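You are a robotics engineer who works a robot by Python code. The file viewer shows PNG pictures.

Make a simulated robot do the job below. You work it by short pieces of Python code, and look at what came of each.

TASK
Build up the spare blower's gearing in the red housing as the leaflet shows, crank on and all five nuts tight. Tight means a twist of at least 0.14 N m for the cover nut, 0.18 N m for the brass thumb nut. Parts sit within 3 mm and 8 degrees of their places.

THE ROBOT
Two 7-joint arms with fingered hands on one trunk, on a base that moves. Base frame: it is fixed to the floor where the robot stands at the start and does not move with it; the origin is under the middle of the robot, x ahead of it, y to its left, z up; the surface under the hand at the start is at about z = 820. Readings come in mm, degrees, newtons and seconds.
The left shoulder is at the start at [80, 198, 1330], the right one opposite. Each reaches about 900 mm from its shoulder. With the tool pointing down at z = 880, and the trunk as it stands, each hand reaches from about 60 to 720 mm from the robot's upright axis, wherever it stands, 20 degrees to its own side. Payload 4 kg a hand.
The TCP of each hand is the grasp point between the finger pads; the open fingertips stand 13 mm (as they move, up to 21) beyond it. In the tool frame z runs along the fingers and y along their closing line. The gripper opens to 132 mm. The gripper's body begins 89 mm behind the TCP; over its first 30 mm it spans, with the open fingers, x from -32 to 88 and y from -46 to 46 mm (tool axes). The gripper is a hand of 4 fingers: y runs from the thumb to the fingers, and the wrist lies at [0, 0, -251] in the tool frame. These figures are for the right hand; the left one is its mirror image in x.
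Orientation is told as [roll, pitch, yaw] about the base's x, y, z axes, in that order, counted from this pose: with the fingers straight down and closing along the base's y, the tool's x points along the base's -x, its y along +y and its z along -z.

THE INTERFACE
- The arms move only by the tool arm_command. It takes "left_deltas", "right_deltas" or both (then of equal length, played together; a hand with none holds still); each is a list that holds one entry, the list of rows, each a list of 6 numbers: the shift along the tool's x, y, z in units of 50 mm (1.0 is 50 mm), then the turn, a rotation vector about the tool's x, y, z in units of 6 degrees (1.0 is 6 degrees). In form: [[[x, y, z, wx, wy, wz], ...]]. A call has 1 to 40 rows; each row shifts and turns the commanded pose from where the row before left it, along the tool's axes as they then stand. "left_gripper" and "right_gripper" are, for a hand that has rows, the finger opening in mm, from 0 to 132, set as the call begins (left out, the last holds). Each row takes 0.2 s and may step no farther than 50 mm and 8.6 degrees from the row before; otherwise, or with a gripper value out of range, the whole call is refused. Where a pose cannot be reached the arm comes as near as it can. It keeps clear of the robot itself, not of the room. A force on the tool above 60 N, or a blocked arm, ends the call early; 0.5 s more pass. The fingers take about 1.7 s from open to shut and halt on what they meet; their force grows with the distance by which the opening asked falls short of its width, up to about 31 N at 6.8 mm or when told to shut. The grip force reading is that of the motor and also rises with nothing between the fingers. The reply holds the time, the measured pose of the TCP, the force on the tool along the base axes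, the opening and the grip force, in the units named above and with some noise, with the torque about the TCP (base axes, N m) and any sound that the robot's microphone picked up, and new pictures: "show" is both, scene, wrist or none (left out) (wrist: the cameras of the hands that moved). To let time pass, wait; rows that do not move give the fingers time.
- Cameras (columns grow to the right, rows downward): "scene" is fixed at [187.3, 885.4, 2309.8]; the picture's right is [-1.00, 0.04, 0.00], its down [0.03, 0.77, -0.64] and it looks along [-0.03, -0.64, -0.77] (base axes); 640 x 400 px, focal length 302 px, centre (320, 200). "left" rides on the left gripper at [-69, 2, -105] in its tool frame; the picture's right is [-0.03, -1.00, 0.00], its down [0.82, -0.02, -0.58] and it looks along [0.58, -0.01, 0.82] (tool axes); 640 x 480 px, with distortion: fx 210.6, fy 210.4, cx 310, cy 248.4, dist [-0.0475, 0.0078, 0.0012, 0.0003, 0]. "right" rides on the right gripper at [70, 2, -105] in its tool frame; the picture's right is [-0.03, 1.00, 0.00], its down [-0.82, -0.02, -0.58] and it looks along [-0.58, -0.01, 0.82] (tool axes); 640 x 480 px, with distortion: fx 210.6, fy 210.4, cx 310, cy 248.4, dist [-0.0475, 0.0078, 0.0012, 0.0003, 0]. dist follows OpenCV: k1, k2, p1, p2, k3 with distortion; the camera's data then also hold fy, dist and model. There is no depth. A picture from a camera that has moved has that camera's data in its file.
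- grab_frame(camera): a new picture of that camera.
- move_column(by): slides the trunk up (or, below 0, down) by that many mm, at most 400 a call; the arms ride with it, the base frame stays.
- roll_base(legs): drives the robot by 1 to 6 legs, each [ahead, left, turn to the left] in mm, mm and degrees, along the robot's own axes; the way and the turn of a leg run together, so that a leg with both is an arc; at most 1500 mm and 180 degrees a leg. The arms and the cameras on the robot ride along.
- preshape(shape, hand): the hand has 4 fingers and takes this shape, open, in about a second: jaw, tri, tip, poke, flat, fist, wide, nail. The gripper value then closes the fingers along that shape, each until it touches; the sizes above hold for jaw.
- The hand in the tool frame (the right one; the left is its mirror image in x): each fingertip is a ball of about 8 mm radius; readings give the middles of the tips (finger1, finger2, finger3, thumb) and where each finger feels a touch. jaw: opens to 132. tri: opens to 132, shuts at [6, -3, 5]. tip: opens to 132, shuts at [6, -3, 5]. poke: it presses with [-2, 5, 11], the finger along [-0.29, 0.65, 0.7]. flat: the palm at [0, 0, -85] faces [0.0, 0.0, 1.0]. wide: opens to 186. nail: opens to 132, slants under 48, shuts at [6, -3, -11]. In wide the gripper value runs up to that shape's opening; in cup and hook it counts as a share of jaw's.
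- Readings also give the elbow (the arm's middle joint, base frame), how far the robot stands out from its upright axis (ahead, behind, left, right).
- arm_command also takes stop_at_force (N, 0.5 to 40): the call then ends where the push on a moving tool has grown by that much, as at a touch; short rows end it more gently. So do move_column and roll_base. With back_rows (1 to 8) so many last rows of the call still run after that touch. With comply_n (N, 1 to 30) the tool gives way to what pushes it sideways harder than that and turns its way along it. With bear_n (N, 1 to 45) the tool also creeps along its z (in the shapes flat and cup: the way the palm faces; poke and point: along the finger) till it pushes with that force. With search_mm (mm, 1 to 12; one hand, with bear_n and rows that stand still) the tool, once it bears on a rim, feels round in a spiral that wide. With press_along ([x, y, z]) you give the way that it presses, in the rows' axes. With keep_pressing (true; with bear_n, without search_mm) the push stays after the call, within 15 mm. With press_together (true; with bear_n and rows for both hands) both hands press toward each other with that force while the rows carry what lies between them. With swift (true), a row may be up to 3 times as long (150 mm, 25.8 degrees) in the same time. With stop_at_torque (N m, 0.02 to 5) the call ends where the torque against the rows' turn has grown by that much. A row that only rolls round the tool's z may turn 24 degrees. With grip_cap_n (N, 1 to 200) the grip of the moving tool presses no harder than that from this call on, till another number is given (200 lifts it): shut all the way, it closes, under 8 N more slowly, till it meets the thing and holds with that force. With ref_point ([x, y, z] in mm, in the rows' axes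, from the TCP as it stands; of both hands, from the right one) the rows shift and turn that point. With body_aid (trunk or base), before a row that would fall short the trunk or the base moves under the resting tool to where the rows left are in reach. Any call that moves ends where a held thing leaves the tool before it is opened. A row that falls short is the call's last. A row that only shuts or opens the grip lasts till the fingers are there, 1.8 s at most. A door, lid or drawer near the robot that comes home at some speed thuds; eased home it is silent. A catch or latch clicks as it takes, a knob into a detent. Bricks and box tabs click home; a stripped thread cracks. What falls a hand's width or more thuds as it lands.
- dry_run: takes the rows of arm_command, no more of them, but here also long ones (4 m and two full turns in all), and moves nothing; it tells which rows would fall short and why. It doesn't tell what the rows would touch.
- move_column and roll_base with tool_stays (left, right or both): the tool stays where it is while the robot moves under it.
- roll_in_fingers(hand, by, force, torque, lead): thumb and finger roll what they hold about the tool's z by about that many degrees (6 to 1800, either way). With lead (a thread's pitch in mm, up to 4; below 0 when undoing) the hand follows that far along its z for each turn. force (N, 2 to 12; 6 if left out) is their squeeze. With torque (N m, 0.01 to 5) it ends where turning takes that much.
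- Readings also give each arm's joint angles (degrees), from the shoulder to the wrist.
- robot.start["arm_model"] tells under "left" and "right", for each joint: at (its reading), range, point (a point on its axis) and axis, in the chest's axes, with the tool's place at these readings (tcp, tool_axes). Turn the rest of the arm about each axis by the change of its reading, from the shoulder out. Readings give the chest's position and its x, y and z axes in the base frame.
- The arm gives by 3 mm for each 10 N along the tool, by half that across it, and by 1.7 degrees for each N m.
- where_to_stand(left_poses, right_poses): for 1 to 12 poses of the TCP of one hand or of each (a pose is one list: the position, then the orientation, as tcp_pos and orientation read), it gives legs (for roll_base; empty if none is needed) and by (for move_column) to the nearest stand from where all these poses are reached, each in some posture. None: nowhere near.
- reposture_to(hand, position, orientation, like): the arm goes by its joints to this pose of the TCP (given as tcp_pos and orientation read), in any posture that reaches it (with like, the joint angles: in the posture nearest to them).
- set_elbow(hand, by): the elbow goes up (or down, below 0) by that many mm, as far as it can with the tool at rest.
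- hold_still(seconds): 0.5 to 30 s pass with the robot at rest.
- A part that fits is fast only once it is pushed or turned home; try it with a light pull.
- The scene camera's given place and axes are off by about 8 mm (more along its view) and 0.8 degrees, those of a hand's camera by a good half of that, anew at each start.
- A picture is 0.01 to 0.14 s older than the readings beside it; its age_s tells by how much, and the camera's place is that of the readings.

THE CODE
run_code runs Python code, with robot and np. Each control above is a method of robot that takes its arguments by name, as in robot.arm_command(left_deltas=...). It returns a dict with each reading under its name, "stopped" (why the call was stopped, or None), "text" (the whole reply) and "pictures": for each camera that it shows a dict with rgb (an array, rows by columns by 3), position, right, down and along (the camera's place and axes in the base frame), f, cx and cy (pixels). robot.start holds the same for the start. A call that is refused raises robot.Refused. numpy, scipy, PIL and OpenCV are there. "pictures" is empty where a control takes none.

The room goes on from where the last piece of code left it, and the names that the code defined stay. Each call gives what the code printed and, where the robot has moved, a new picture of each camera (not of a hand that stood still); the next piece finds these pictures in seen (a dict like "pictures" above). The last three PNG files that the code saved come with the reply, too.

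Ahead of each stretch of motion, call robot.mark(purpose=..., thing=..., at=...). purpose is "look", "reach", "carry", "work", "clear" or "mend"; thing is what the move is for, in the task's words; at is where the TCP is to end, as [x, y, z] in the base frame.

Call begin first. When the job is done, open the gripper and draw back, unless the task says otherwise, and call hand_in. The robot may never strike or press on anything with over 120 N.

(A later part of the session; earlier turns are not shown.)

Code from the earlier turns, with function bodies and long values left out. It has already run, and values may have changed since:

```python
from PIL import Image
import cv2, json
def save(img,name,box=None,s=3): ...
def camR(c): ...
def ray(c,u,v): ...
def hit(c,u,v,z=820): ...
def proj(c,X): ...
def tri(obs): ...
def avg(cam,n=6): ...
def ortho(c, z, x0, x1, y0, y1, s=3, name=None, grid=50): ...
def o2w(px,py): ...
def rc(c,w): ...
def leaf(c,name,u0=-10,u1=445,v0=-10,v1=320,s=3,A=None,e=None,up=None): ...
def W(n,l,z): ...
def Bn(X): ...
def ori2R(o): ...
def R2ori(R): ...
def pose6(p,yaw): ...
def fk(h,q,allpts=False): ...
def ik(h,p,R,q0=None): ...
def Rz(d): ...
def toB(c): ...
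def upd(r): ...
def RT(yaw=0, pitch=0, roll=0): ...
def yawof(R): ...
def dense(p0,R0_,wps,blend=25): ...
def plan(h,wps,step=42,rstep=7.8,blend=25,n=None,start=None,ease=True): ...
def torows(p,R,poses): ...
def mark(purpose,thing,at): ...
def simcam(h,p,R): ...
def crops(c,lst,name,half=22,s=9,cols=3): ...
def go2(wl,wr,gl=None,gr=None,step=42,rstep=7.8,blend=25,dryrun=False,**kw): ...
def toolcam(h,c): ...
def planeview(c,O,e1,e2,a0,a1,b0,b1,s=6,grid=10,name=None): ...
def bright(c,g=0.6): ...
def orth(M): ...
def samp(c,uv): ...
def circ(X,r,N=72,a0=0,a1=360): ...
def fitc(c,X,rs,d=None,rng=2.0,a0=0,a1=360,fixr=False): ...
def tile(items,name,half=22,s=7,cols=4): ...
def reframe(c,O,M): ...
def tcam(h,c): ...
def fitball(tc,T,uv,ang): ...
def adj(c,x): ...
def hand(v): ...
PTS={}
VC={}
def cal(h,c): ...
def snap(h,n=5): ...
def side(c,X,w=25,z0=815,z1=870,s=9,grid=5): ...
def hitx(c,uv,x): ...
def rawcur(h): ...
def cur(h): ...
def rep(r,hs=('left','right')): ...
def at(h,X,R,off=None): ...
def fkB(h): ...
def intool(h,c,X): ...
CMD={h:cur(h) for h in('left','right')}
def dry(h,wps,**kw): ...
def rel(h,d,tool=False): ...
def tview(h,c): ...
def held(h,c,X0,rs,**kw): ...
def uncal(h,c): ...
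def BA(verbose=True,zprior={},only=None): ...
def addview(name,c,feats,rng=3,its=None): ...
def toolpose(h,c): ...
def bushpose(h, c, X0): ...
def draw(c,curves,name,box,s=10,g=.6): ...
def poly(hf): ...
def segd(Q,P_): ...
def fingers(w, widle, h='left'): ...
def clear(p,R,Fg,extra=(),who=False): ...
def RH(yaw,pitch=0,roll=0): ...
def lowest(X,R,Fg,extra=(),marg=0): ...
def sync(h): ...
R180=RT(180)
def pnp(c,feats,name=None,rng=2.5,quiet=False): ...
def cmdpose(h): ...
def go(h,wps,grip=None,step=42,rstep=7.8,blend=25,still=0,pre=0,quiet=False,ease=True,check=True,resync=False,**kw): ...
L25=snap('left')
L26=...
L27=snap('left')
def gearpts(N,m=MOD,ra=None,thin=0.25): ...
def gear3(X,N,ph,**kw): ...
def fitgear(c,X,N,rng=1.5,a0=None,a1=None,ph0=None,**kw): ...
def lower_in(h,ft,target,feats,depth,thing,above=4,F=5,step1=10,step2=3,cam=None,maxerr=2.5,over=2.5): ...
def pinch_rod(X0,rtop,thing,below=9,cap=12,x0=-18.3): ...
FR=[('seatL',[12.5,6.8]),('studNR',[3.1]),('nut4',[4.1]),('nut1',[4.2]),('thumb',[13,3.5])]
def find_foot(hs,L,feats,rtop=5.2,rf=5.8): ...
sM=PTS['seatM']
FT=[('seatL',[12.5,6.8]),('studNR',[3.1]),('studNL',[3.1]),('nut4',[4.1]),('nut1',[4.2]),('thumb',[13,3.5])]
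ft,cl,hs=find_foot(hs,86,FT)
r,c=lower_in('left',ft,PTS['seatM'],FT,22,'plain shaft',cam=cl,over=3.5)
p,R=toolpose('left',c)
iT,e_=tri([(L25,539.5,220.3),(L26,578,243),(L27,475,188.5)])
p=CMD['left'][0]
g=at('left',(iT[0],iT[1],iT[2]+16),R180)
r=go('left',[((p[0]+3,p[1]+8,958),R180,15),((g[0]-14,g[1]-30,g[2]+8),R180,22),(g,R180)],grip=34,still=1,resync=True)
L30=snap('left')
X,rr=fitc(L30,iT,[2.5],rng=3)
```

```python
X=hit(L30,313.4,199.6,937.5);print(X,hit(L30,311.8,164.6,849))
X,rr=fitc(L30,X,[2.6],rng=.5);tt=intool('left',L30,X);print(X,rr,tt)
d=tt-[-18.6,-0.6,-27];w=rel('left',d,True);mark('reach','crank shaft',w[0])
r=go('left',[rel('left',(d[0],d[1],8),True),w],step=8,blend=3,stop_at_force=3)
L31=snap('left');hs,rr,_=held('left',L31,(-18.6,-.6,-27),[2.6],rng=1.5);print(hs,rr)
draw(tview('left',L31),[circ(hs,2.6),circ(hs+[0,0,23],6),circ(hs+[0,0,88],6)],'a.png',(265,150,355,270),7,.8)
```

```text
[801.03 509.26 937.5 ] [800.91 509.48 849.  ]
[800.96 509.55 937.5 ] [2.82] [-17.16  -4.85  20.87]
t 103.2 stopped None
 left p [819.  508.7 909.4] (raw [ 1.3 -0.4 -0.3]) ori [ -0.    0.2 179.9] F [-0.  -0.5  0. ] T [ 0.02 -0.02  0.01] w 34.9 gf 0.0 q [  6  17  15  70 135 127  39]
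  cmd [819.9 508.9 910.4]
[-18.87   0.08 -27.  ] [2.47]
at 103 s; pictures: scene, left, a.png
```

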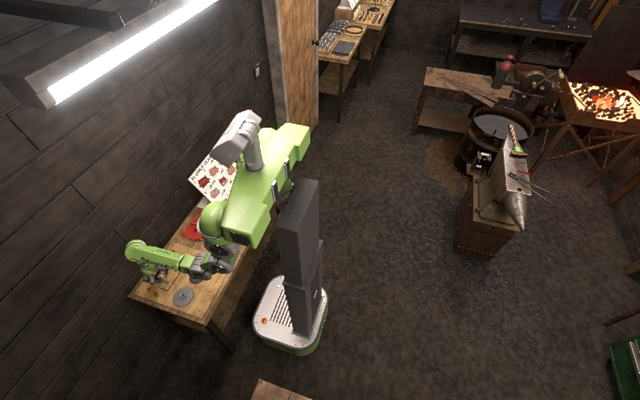

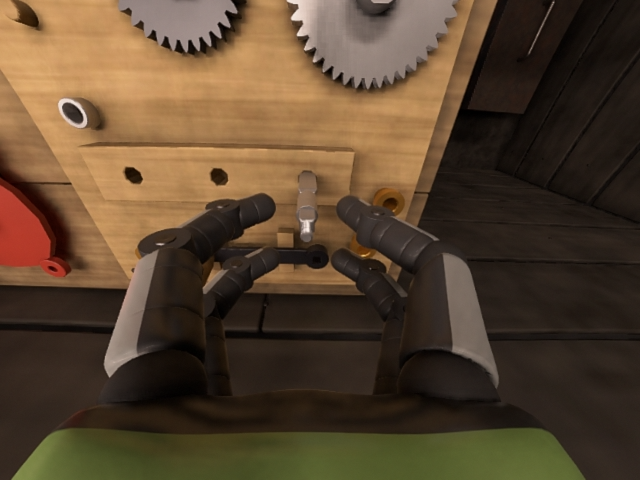

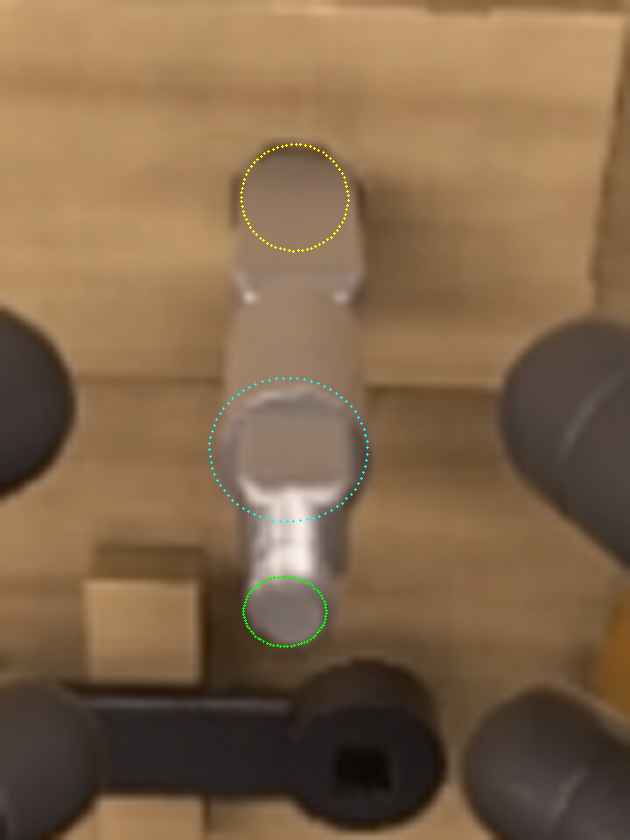

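```python
r=go('left',[],grip=0,still=4,grip_cap_n=14);print(r['left_fingertips'])
c=snap('left');hs,rr,_=held('left',c,hs+[.5,-.8,0],[2.6],rng=1.5);print(hs,rr)
sync('left');p=CMD['left'][0];sL=PTS['seatL'];g=at('left',(sL[0],sL[1],1009),R180,hs)
mark('carry','crank shaft',g)
r=go('left',[(p+[0,0,26],None)],step=9,ease=False,quiet=True)
r=go('left',[((p[0],p[1],1000),R180,28),((690,330,1002),R180,60),((g[0]+2,g[1]+14,1002),R180,14),(g,R180)],step=36,still=1,resync=True);print(r['left_fingertips'])
FT=[('studNR',[3.1]),('studNL',[3.1]),('nut4',[4.1]),('nut1',[4.2]),('thumb',[13,3.5]),('spB',[12.4,8.7]),('gearS',[5.8])]
FR=[('studNR',[3.1]),('nut4',[4.1]),('nut1',[4.2]),('thumb',[13,3.5])]
ft,cl,hs=find_foot(hs,108,FT,rtop=2.6);print(ft,hs)
```

```text
t 105.5 stopped None
 left p [819.2 508.6 909.9] (raw [ 1.4 -0.3 -0.3]) ori [ -0.    0.3 179.9] F [-0.2 -0.2  0.7] T [ 0.    0.02 -0.01] w 4.1 gf 11.7 q [  6  17  16  70 135 127  39]
 | left_mean force: [-0.01, 0.12, 0.03]
 | left_touch: [[-17.9, 7.9, 5.1], -, -, [-19.5, -4.0, 5.8]]
 | right_mean force: [0.09, -0.02, 0.09]
  cmd [819.9 508.9 910.4]
[[-17.9, 14.9, 5.2], [18.4, 8.0, 6.5], [17.8, -5.7, 5.4], [-18.7, -10.4, 4.9]]
[-15.53   0.26 -27.  ] [2.33]
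t 109.9 stopped None
 left p [652.4 152.3 983.5] (raw [ 0.2  0.2 -1.4]) ori [  0.1   0.  179.9] F [-0.2  0.2 -1. ] T [0. 0. 0.] w 4.4 gf 13.9 q [-45   8  26  83 112 157  66]
 | left_touch: [[-18.1, 6.9, 3.9], -, -, [-18.6, -5.1, 4.5]]
  cmd [653.5 150.8 982. ]
[[-18.3, 12.5, 3.3], [18.0, 5.3, 5.5], [17.7, -3.8, 5.2], [-19.1, -9.9, 4.2]]
pnp shift [-0.07 -0.85 -0.23] rot [-0.01 -0.02  0.01] {'studNR': [0.1, -0.0], 'studNL': [-0.2, -0.1], 'nut4': [0.0, -0.1], 'nut1': [0.1, 0.1], 'thumb': [-0.1, 0.1], 'spB': [0.1, -0.3], 'gearS': [-0.1, 0.4]}
[634.03 149.78 902.3 ]
[633.91 151.21 902.3 ]
top [ 638.16  150.96 1010.3 ] foot [633.62 149.81 903.47] [array([ 0. , -0.1]), array([-0. ,  0.1])]
[-18.8    1.53  79.83] [-14.19   0.5  -27.  ]
at 110 s; pictures: scene, left, a.png
```

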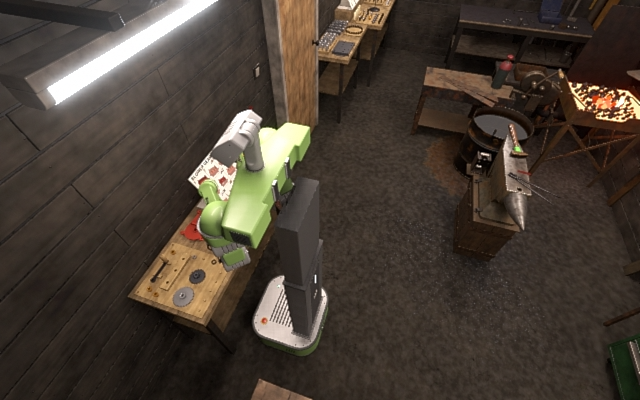

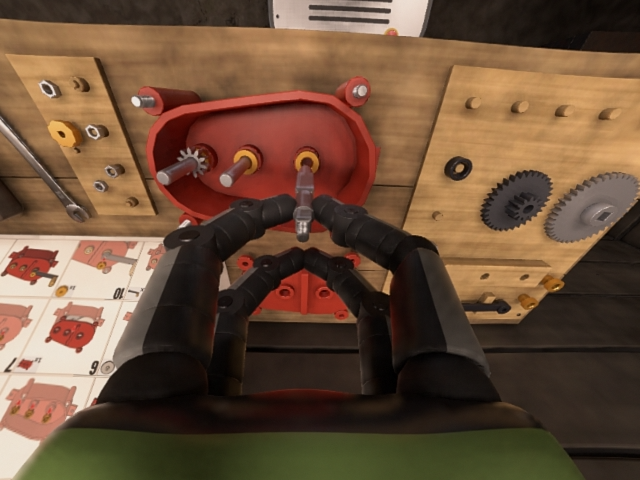

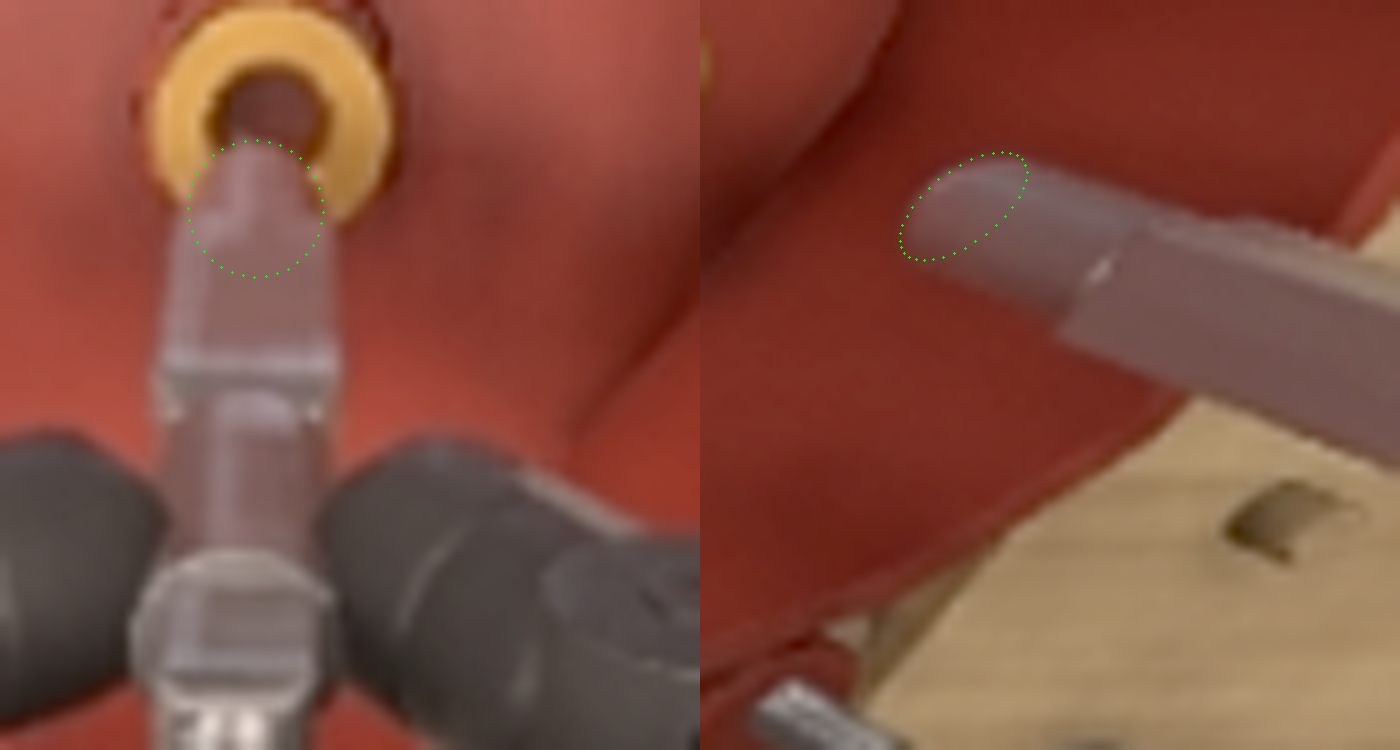

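```python
FT=[('studNR',[3.1]),('studNL',[3.1]),('nut4',[4.1]),('nut1',[4.2]),('thumb',[13,3.5]),('spB',[12.4,8.7]),('seatL',[12.5],dict(a0=110,a1=250,fixr=True))][:6]
r,c=lower_in('left',ft,PTS['seatL'],FT,21,'crank shaft',cam=cl,over=3)
p,R=toolpose('left',c)
draw(c,[circ(PTS['seatL'],12.5),circ(PTS['seatM'],12.5)],'a.png',(180,130,355,260),6,.6)
```

```text
t 111.4 stopped None
 left p [658.2 152.5 938.3] (raw [-1.4 -1.2  0.3]) ori [ -0.1  -0.  179.9] F [ 0.7  0.4 -1.3] T [ 0.   -0.01  0.  ] w 4.4 gf 14.2 q [-44  11  14  85 124 142  78]
 | left_touch: [[-18.5, 7.0, 3.6], -, -, [-19.4, -5.7, 4.7]]
  cmd [656.8 153.1 937.6]
pnp shift [-0.96 -0.32 -0.21] rot [ 0.03 -0.06 -0.01] {'studNR': [0.1, -0.2], 'studNL': [-0.2, 0.3], 'nut4': [-0.1, 0.1], 'spB': [0.1, -0.2]}
foot [638.33 150.57 858.23] err [-0.39  0.   -3.95]
t 114.3 stopped stopped in row 10 (left hand): the force on the tool changed by as much as was asked; the commanded pose now lies on the row's line, as far along as the tool got
 left p [657.8 151.8 913.3] (raw [-0.5 -0.4 -1.4]) ori [ -0.   -0.1 179.8] F [-0.4  0.2  0.6] T [-0.02  0.05  0.  ] w 4.3 gf 13.6 q [-44  12  11  84 130 135  84]
 | left_touch: [[-18.2, 7.7, 3.5], -, -, [-19.0, -3.6, 3.5]]
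 | stopped in row 10 (left hand): the force on the tool changed by as much as was asked; the commanded pose now lies on the row's line, as far along as the tool got
  cmd [656.5 153.2 909.7]
pnp shift [-0.15  0.06  0.21] rot [ 0.1  -0.12 -0.07] {'studNR': [-0.2, -0.1], 'studNL': [0.5, 0.5], 'nut4': [0.2, 0.0], 'spB': [-0.3, -0.5]}
foot now [638.41 149.96 833.64] depth 20.6
at 114 s; pictures: scene, left, a.png
```

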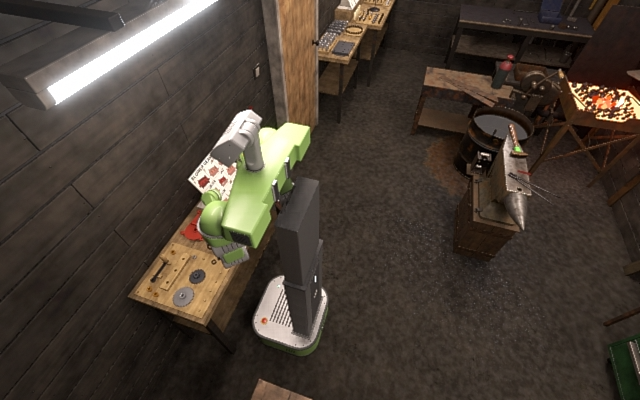

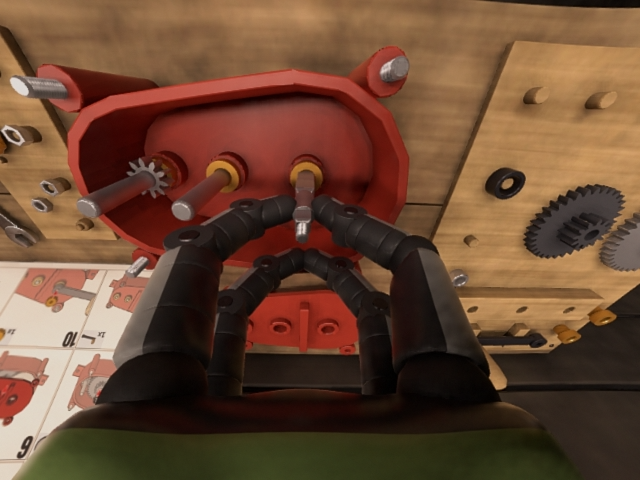

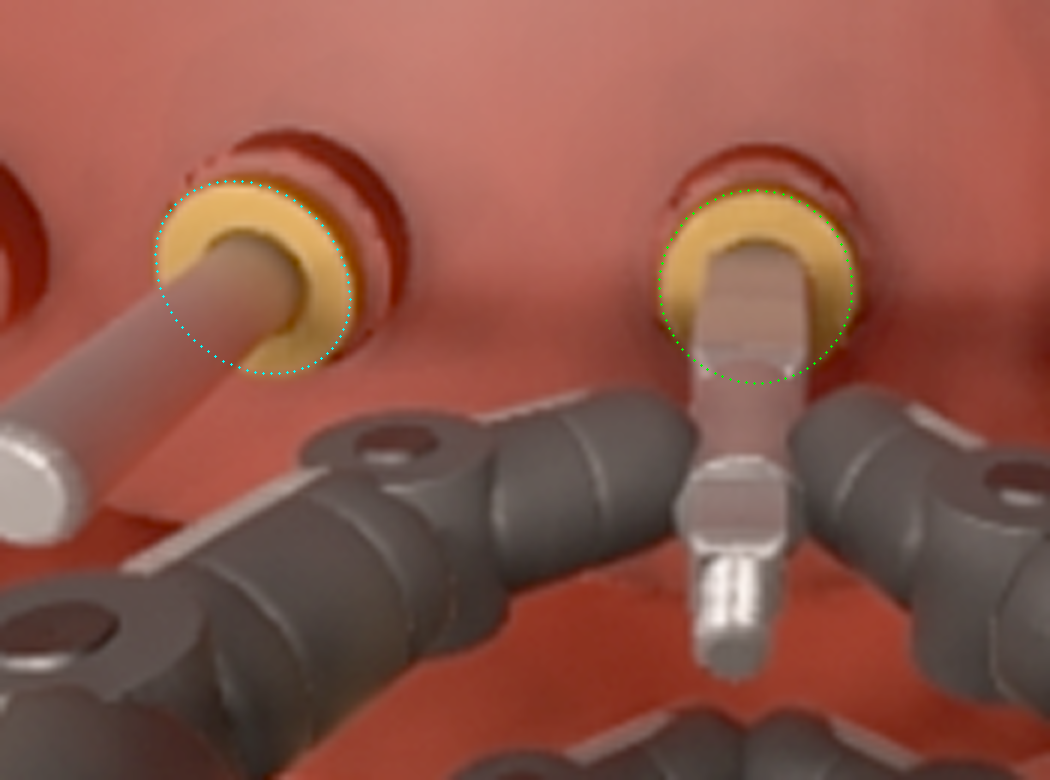

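```python
p=CMD['left'][0];mark('clear','crank shaft',(p[0],p[1],968))
r=go('left',[((p[0],p[1],968),R180)],grip=30,pre=2,step=20,resync=True)
cl,o=pnp(snap('left'),FT);cr,o=pnp(snap('right'),FR)
L32,R8=cl,cr
def two(cs,X0,rs,rng=3,its=None,**kw):
    obs=[]
    for c in cs:
        X,rr=fitc(c,X0,rs,rng=rng,**kw);obs.append((c,*proj(c,X)[0]))
        if its is not None: its.append((bright(c,.8),X,rr,''))
    return tri(obs)
its=[]
for k,X0,rs in(('topR',(637.2,32.8,919),[5]),('topM',(638,85.2,917),[5])):
    print(k,two((cl,cr),X0,rs,its=its))
tile(its,'a.png',half=15,s=8,cols=4)
save(bright(cr,.8)['rgb'],'b.png',(440,110,640,230),6)
Xp,php=fitgear(cl,(637.2,32.9,865.7),10,a0=20,a1=250);print('pinion',Xp,php)
for z in(836,838,840,842):
    print(z,[fitgear(c,(680.5,430,z),34,rng=1.5,a0=a0,a1=a0+150) for c,a0 in((VC['L2'],100),(L27,-80))])
```

```text
t 117.0 stopped None
 left p [658.  151.4 967.8] (raw [-0.8 -0.5 -0.6]) ori [  0.    0.1 179.9] F [ 0.1 -0.6  0.6] T [-0.02  0.02  0.02] w 30.9 gf 0.1 q [-45  10  21  84 117 152  71]
  cmd [657.5 151.6 968. ]
pnp shift [-1.44  0.41  0.18] rot [ 0.1  -0.05 -0.06] {'studNR': [0.2, 0.0], 'studNL': [0.0, 0.1], 'nut4': [-0.2, -0.1], 'nut1': [0.0, 0.0], 'thumb': [-0.1, 0.1], 'spB': [0.1, -0.3]}
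pnp shift [ 0.25 -0.54  0.53] rot [-0.05 -0.02 -0.03] {'studNR': [0.1, -0.1], 'nut4': [-0.1, 0.2], 'nut1': [0.0, 0.0], 'thumb': [-0.1, -0.0]}
topR (array([637.09,  33.03, 917.33]), [array([-0. , -0.1]), array([-0. ,  0.1])])
topM (array([637.94,  84.78, 917.84]), [array([-0. , -0.1]), array([-0. ,  0.1])])
pinion [636.48  32.85 865.7 ] 35.03752849433624
836 [(array([680.41, 430.68, 836.  ]), np.float64(9.60461602628599)), (array([679.81, 430.69, 836.  ]), np.float64(9.818226741358881))]
838 [(array([679.76, 430.73, 838.  ]), np.float64(9.54666718826056)), (array([680.33, 429.15, 838.  ]), np.float64(0.5879183639594283))]
840 [(array([679.26, 431.1 , 840.  ]), np.float64(9.8719380288093)), (array([680.6 , 429.32, 840.  ]), np.float64(10.4047942376249))]
842 [(array([681.47, 429.93, 842.  ]), np.float64(9.082550596084825)), (array([681.15, 428.42, 842.  ]), np.float64(0.43189861584264255))]
at 117 s; pictures: scene, left, a.png, b.png
```

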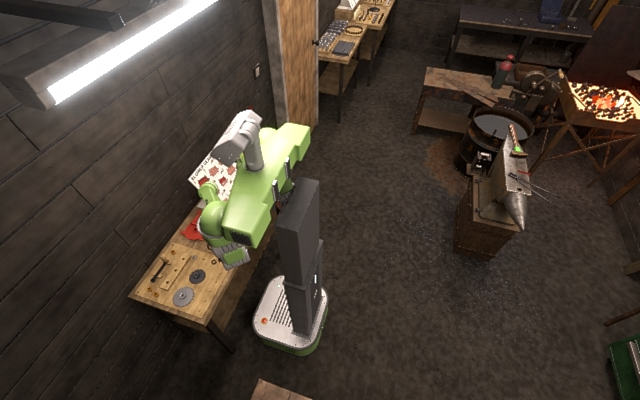

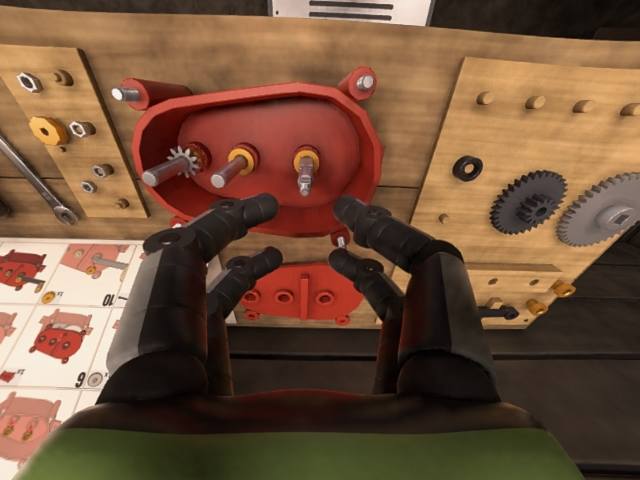

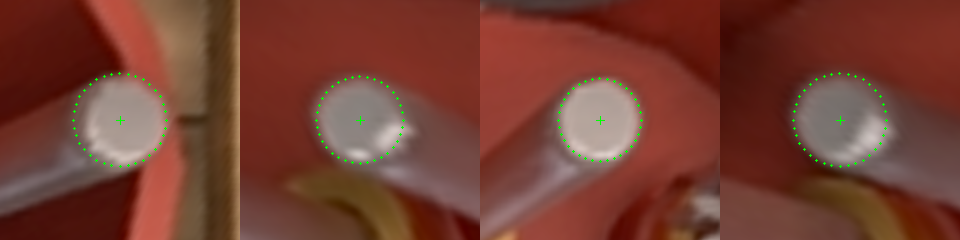

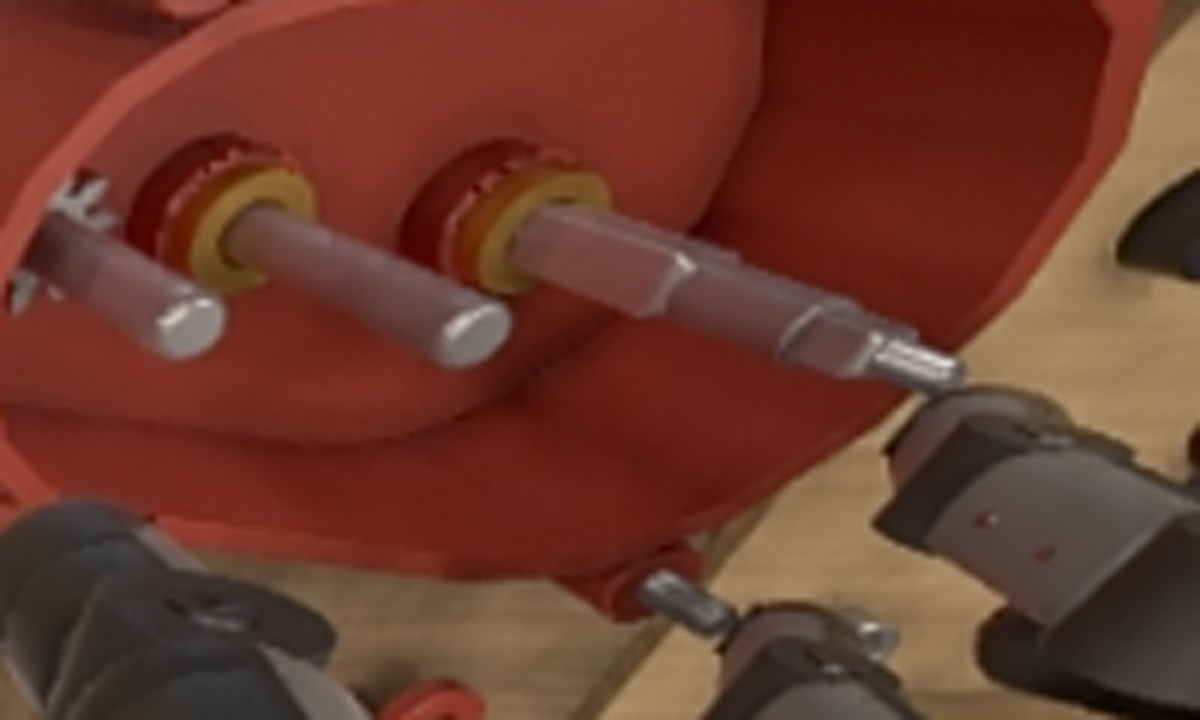

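```python
PTS['topR']=np.array([637.1,33.0,917.5]);PTS['topM']=np.array([637.9,84.8,917.7])
gS=PTS['gearS'];g=np.array([gS[0],gS[1],878]);mark('reach','dark compound gear',g)
r=go('left',[((662,230,968),R180,40),((g[0],g[1]-10,915),R180,25),(g,R180)],grip=46,still=1,resync=True)
L33=snap('left');X,rr=fitc(L33,gS,[6]);print(X,rr,intool('left',L33,X))
Xs,phs=fitgear(L33,X,12);print(Xs,phs)
im=planeview(bright(L33,.6),(X[0],X[1],838.5),(0,-1,0),(-1,0,0),-50,50,-50,50,9,grid=0)
P_,_=gearpts(34)
Xb,phb=fitgear(L33,(X[0],X[1],838.5),34,a0=110,a1=250);print(Xb,phb)
for q in gear3(Xb,34,phb)[0]: cv2.circle(im,(int((50-(q[1]-X[1]))*9),int((50-(q[0]-X[0]))*9)),1,(0,255,0),-1)
Image.fromarray(im).save('a.png')
Image.fromarray(np.hstack([side(bright(cl,.6),gS,50,810,875,7),side(bright(VC['L18'],.6),gS,50,810,875,7)])).save('b.png')
```

```text
t 119.2 stopped None
 left p [678.1 431.7 878.2] (raw [-0.7 -0.9 -0.8]) ori [   0.1   -0.1 -179.6] F [ 0.2  0.4 -0.2] T [-0.01 -0.03  0.01] w 46.5 gf 0.0 q [ -5 -10  18  96 133 130  48]
  cmd [680.6 430.5 878. ]
[681.27 430.14 854.56] [6.] [ 3.23  1.53 23.64]
[681.27 430.11 854.56] 14.66437082113329
[680.43 430.74 838.5 ] 0.07498646381875582
at 119 s; pictures: scene, left, a.png, b.png
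```

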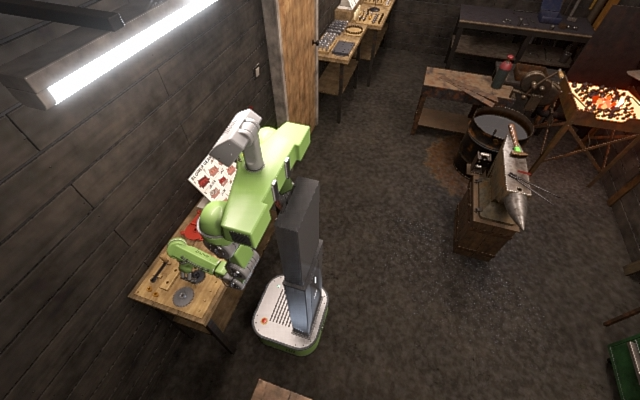

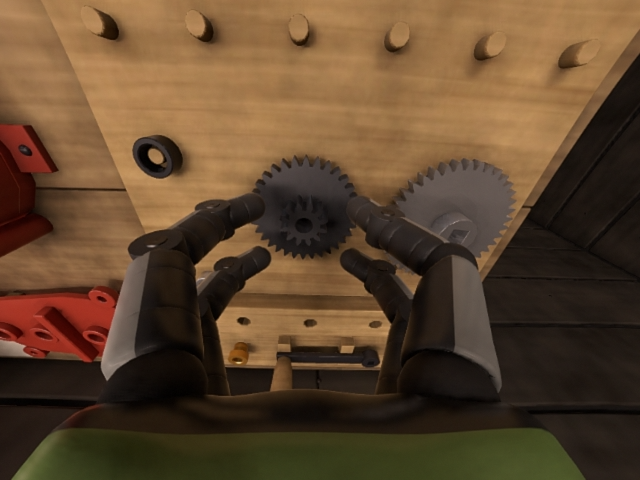

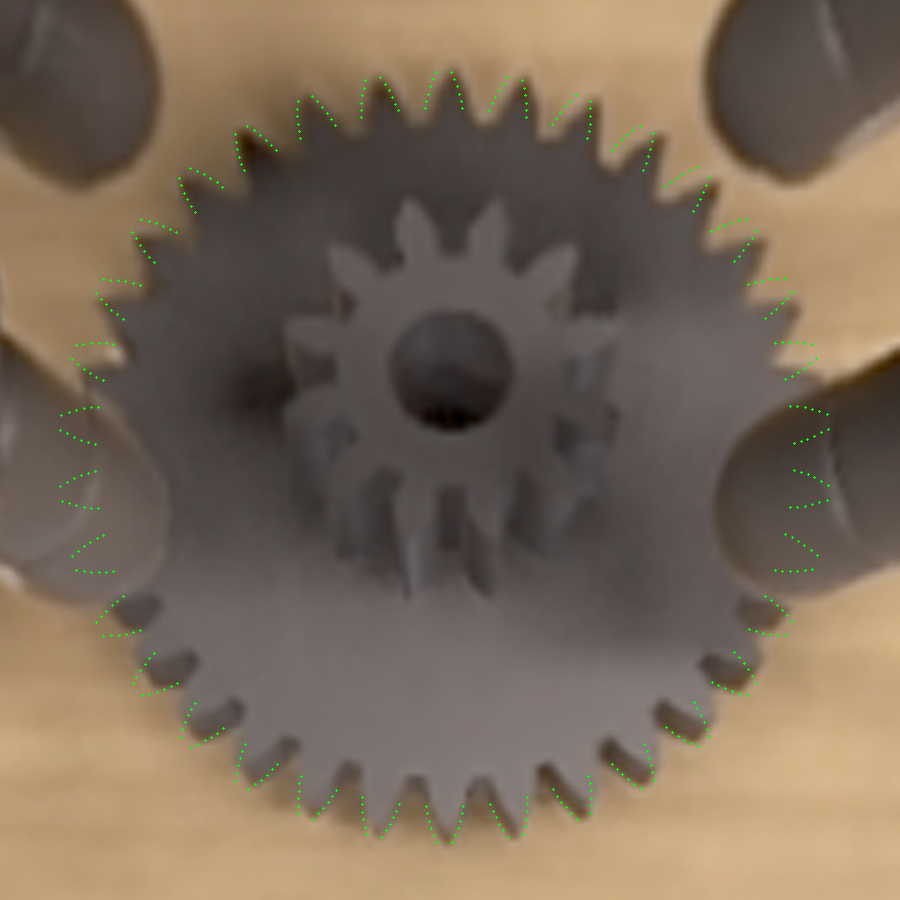

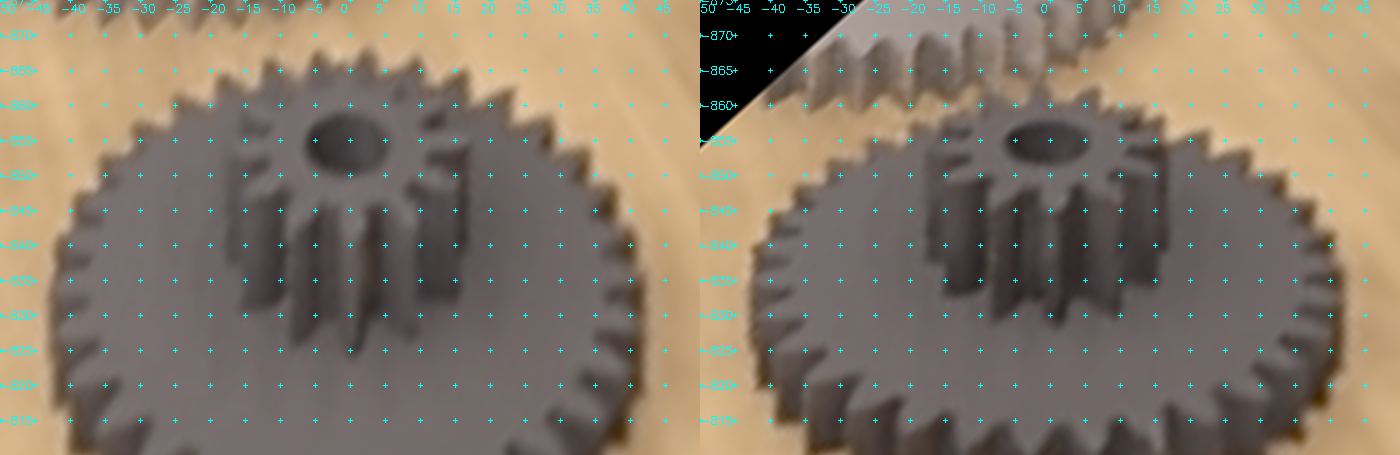

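```python
def gearpts(N,m=2.5,ra=None,thin=0.3):
    rp=m*N/2;rb=rp*np.cos(np.radians(20));ra=rp+m*.95 if ra is None else ra;rf=rp-1.1*m
    rs=np.linspace(rf+.7,ra-.3,6);hw=np.interp(rs,[rf,rp-1,rp,ra],[2.0 if N>20 else 1.75,1.95 if N>20 else 1.8,1.65,0.35])/rs
    P_=[];Nn=[]
    for k in range(N):
        a0=2*np.pi*k/N
        for sg in(1,-1):
            q=np.array([[r*np.cos(a0+sg*h),r*np.sin(a0+sg*h)] for r,h in zip(rs,hw)]);t=np.gradient(q,axis=0);t/=np.linalg.norm(t,axis=1)[:,None]
            P_+=list(q);Nn+=list(sg*np.stack([-t[:,1],t[:,0]],1))
    return np.array(P_),np.array(Nn)
for z in(836,837,838): print(z,fitgear(L33,(X[0],X[1],z),32,rng=.75))
print(fitgear(L32,(637.2,32.9,865.7),10,a0=20,a1=250))
tt=intool('left',L33,X);d=tt-[0,0,-1.5];w=rel('left',d,True);mark('reach','dark compound gear',w[0])
r=go('left',[rel('left',(d[0],d[1],8),True),w],step=6,blend=3,stop_at_force=3)
L34=snap('left');hg,rr,_=held('left',L34,(0,0,-1.5),[6]);print(hg,rr)
if r['ok'] and np.abs(hg[:2]).max()<2.5:
    r=go('left',[],grip=0,still=5,grip_cap_n=22);print(r['left_fingertips'])
    L34=snap('left');hg,rr,_=held('left',L34,hg,[6]);print(hg,rr)
    draw(tview('left',L34),[circ(hg,6)],'a.png',(230,150,390,310),6,.6)
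```

```text
836 (array([682.47, 430.13, 836.  ]), np.float64(10.836374196140717))
837 (array([681.97, 430.15, 837.  ]), np.float64(10.848396783157925))
838 (array([681.45, 430.17, 838.  ]), np.float64(10.84927486734418))
(array([636.52,  32.84, 865.7 ]), np.float64(35.226030912976064))
t 120.8 stopped None
 left p [681.8 430.7 853.6] (raw [ 0.1 -1.   0. ]) ori [  -0.    -0.  -179.8] F [-0.7  0.2 -0.6] T [ 0.01 -0.01  0.  ] w 46.5 gf 0.0 q [ -5  -8  14  93 138 123  52]
  cmd [680.9 429.7 852.7]
[-1.11  0.15 -1.5 ] [6.05]
t 123.2 stopped None
 left p [681.6 430.7 853.2] (raw [ 0.1 -1.   0.1]) ori [  -0.     0.  -179.8] F [-0.8 -0.7 -0.5] T [-0.   -0.02 -0.03] w 12.2 gf 15.2 q [ -5  -8  14  93 138 123  52]
 | left_mean force: [-0.26, -0.07, -0.03]
 | left_touch: [[-16.1, 5.8, 1.8], [16.3, 3.8, 3.5], [15.7, -6.3, 4.3], [-15.8, -6.6, 1.8]]
 | right_mean force: [0.03, -0.08, 0.09]
  cmd [680.9 429.7 852.7]
[[-18.1, 8.9, 2.2], [18.0, 8.0, 4.5], [18.2, -9.4, 4.6], [-18.9, -10.1, 3.2]]
[-0.51 -0.76 -1.5 ] [6.05]
at 123 s; pictures: scene, left, a.png
```

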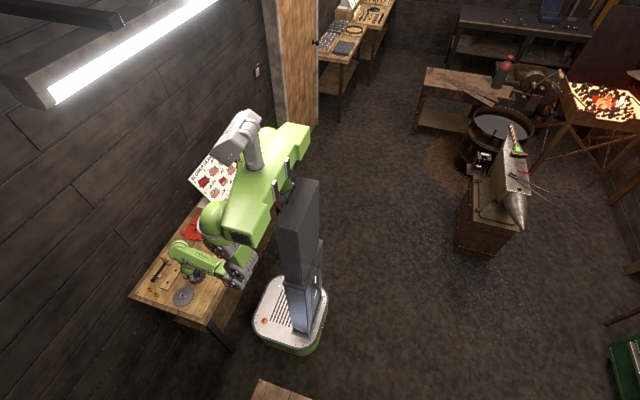

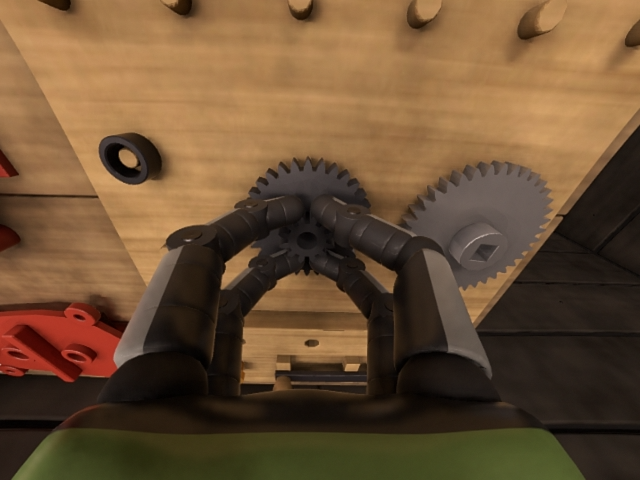

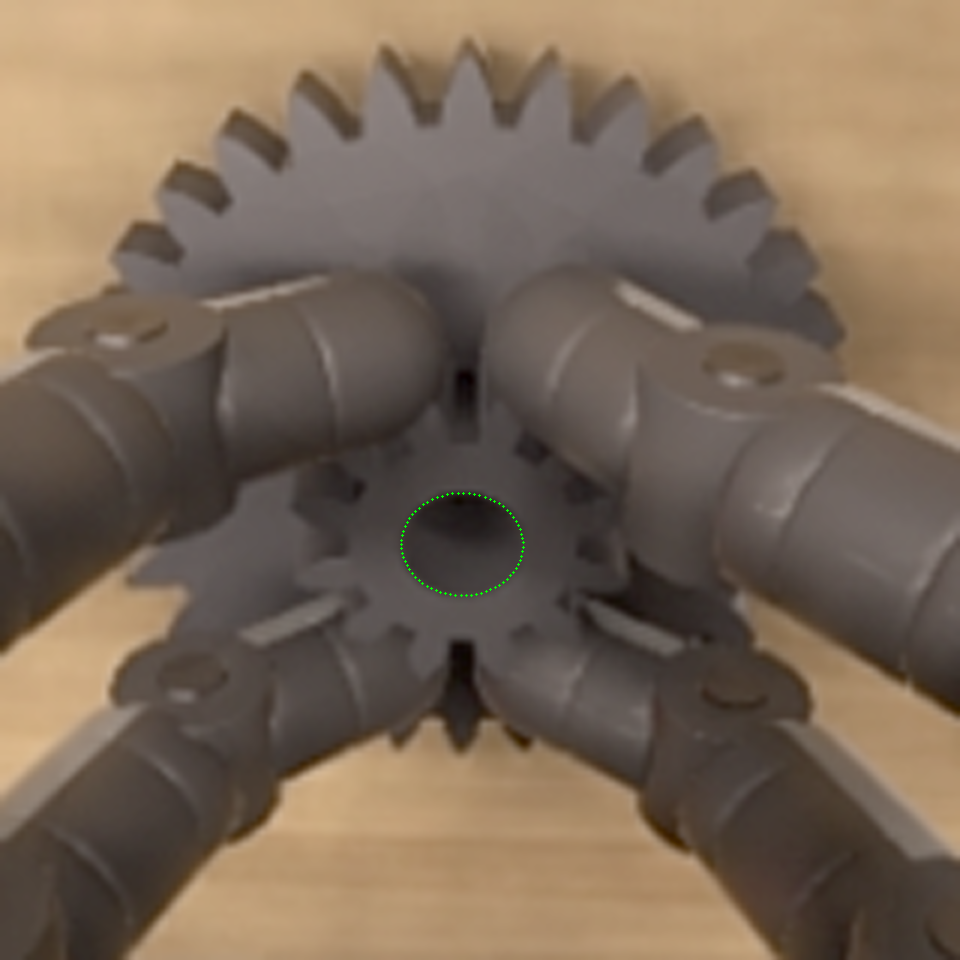

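```python
sync('left');p=CMD['left'][0];tM=PTS['topM'];Rg=RT(179.6)
mark('carry','dark compound gear',(tM[0],tM[1],950))
r=go('left',[(p+[0,0,14],None)],step=7,ease=False);c=snap('left');hg2,rr,_=held('left',c,hg,[6]);print(hg2,r['left_fingertips'])
if np.abs(hg2-hg).max()<1.5:
    g=at('left',(tM[0],tM[1],952.5),Rg,hg2)
    r=go('left',[((p[0],p[1]-10,960),R180,50),((655,240,984),Rg,50),((g[0],g[1]+8,984),Rg,14),(g,Rg)],step=32,still=1,resync=True);print(r['left_fingertips'])
    FT=[('studNR',[3.1]),('studNL',[3.1]),('nut4',[4.1]),('nut1',[4.2]),('thumb',[13,3.5]),('spB',[12.4,8.7])]
    cl,o=pnp(snap('left'),FT);cr,o=pnp(snap('right'),FR)
    hg,rr,_=held('left',cl,hg2,[6]);p,R=toolpose('left',cl);top=p+R@hg;print('top',top,hg)
    Xa,pa=fitgear(cl,top-[0,0,17],32,a0=125,a1=235);Xb,pb=fitgear(cr,top-[0,0,17],32,a0=150,a1=330);print(Xa,pa,Xb,pb)
    G3,e_=tri([(cl,*proj(cl,Xa)[0]),(cr,*proj(cr,Xb)[0])]);print(G3,e_)
    u=proj(cr,G3)[0].astype(int)
    Image.fromarray(np.hstack([draw(cl,[gear3(G3,32,pa)[0],circ(top,6)],None,(235,150,385,290),5),draw(cr,[gear3(G3,32,pa)[0],gear3(G3-[0,0,9],32,pa)[0]],None,(u[0]-70,u[1]-70,u[0]+70,u[1]+70),5)])).save('a.png')
```

```text
t 124.4 stopped None
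 left p [682.4 430.2 869.6] (raw [ 0.1  0.1 -1.8]) ori [   0.1    0.  -179.7] F [ 1.2 -3.1  0.2] T [-0.04 -0.04  0.02] w 10.5 gf 22.1 q [ -5  -9  16  94 135 127  50]
 | left_touch: [[-16.1, 3.0, 8.5], -, -, [-15.3, -7.7, 9.6]]
  cmd [681.7 430.1 867.3]
[ 2.55  0.66 -1.5 ] [[-18.0, 5.0, 0.7], [17.9, 1.5, 1.1], [17.9, -5.6, 2.5], [-18.7, -7.0, 1.5]]
at 124 s; pictures: scene, left
```

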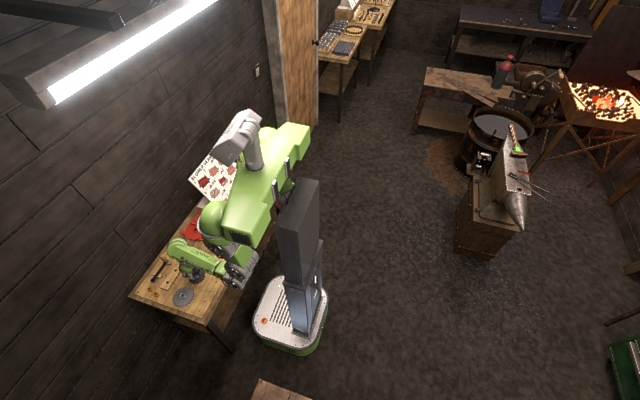

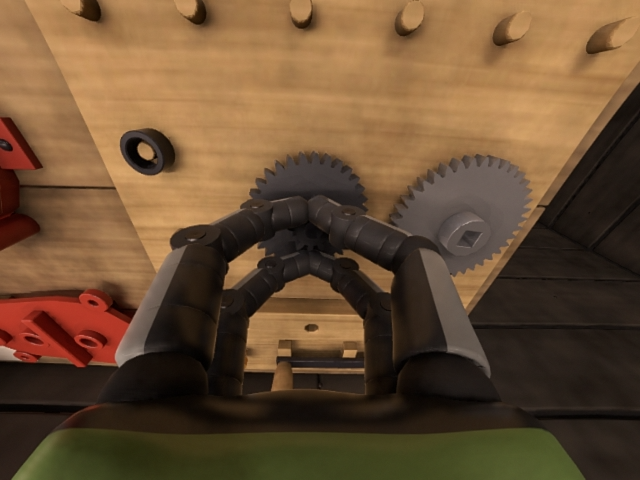

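```python
c=snap('left',8);p,R=cur('left')
Xa,pa=fitgear(c,(681.4,430.2,838),32,rng=3,a0=125,a1=235);print(Xa,pa)
draw(c,[gear3(np.array([681.4,430.2,838]),32,10.85)[0],circ((681.3,430.1,854.6),6)],'a.png',(230,135,390,295),6,.55)
S3=avg('scene',6);save(S3['rgb'],'b.png',(175,255,225,295),14)
```

```text
[679.7  432.51 838.  ] 10.442020759945542
at 124 s; pictures: a.png, b.png
```

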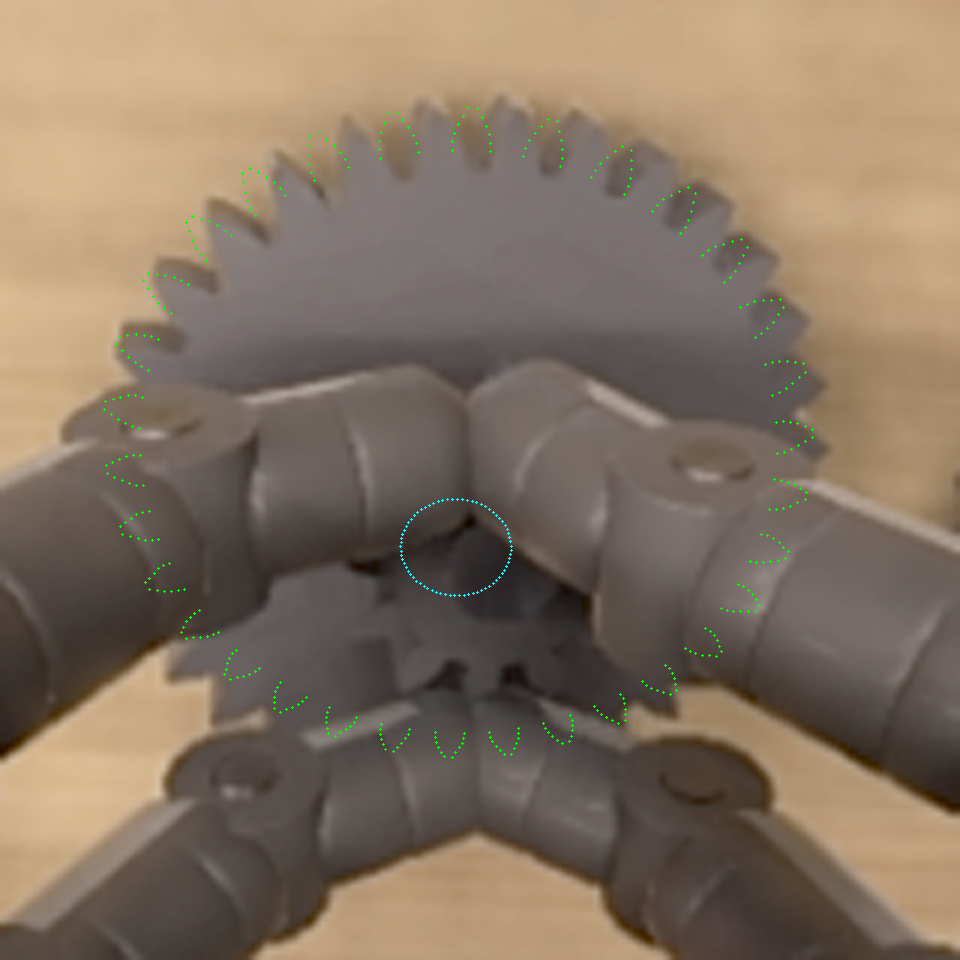

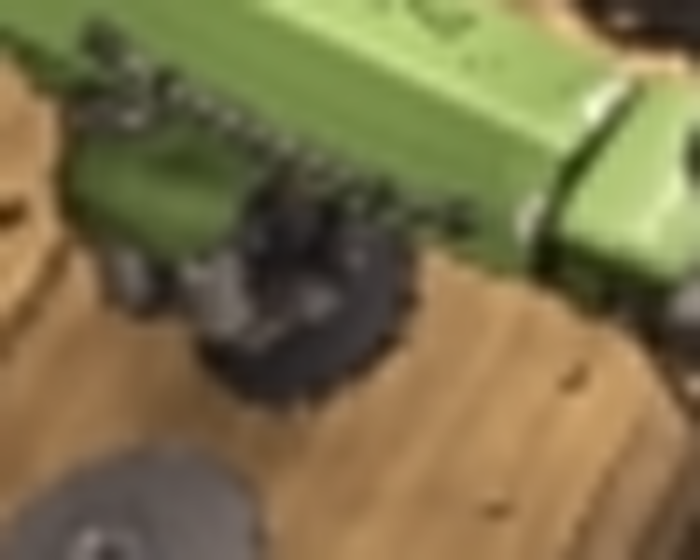

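```python
mark('mend','dark compound gear',CMD['left'][0])
r=go('left',[],grip=40,still=4,resync=True)
L35=snap('left',6);X,rr=fitc(L35,(681.4,430.2,854.6),[6],rng=4);Xs,phs=fitgear(L35,X,12);Xa,pa=fitgear(L35,(X[0],X[1],838),32,rng=1.5,a0=110,a1=250);print(X,rr,Xs,phs,Xa,pa,intool('left',L35,X))
draw(L35,[gear3(Xa,32,pa)[0],circ(X,6),gear3(Xs,12,phs)[0]],'a.png',(230,135,390,295),6,.55)
```

```text
t 126.8 stopped None
 left p [682.7 431.3 870.8] (raw [-1.   0.9 -0.7]) ori [   0.1    0.  -179.6] F [ 0.1  0.4 -0.5] T [-0.02  0.   -0.01] w 39.2 gf 0.0 q [ -5  -9  17  94 135 128  50]
 | left_mean force: [0.01, 0.13, -0.02]
 | right_mean force: [0.05, -0.05, -0.03]
  cmd [681.7 430.1 867.3]
[681.49 431.36 854.6 ] [6.06] [681.42 431.41 854.6 ] 23.262959981470715 [681.56 431.35 838.  ] 8.268967254286721 [-1.19 -0.09 16.2 ]
at 127 s; pictures: scene, left, a.png
```

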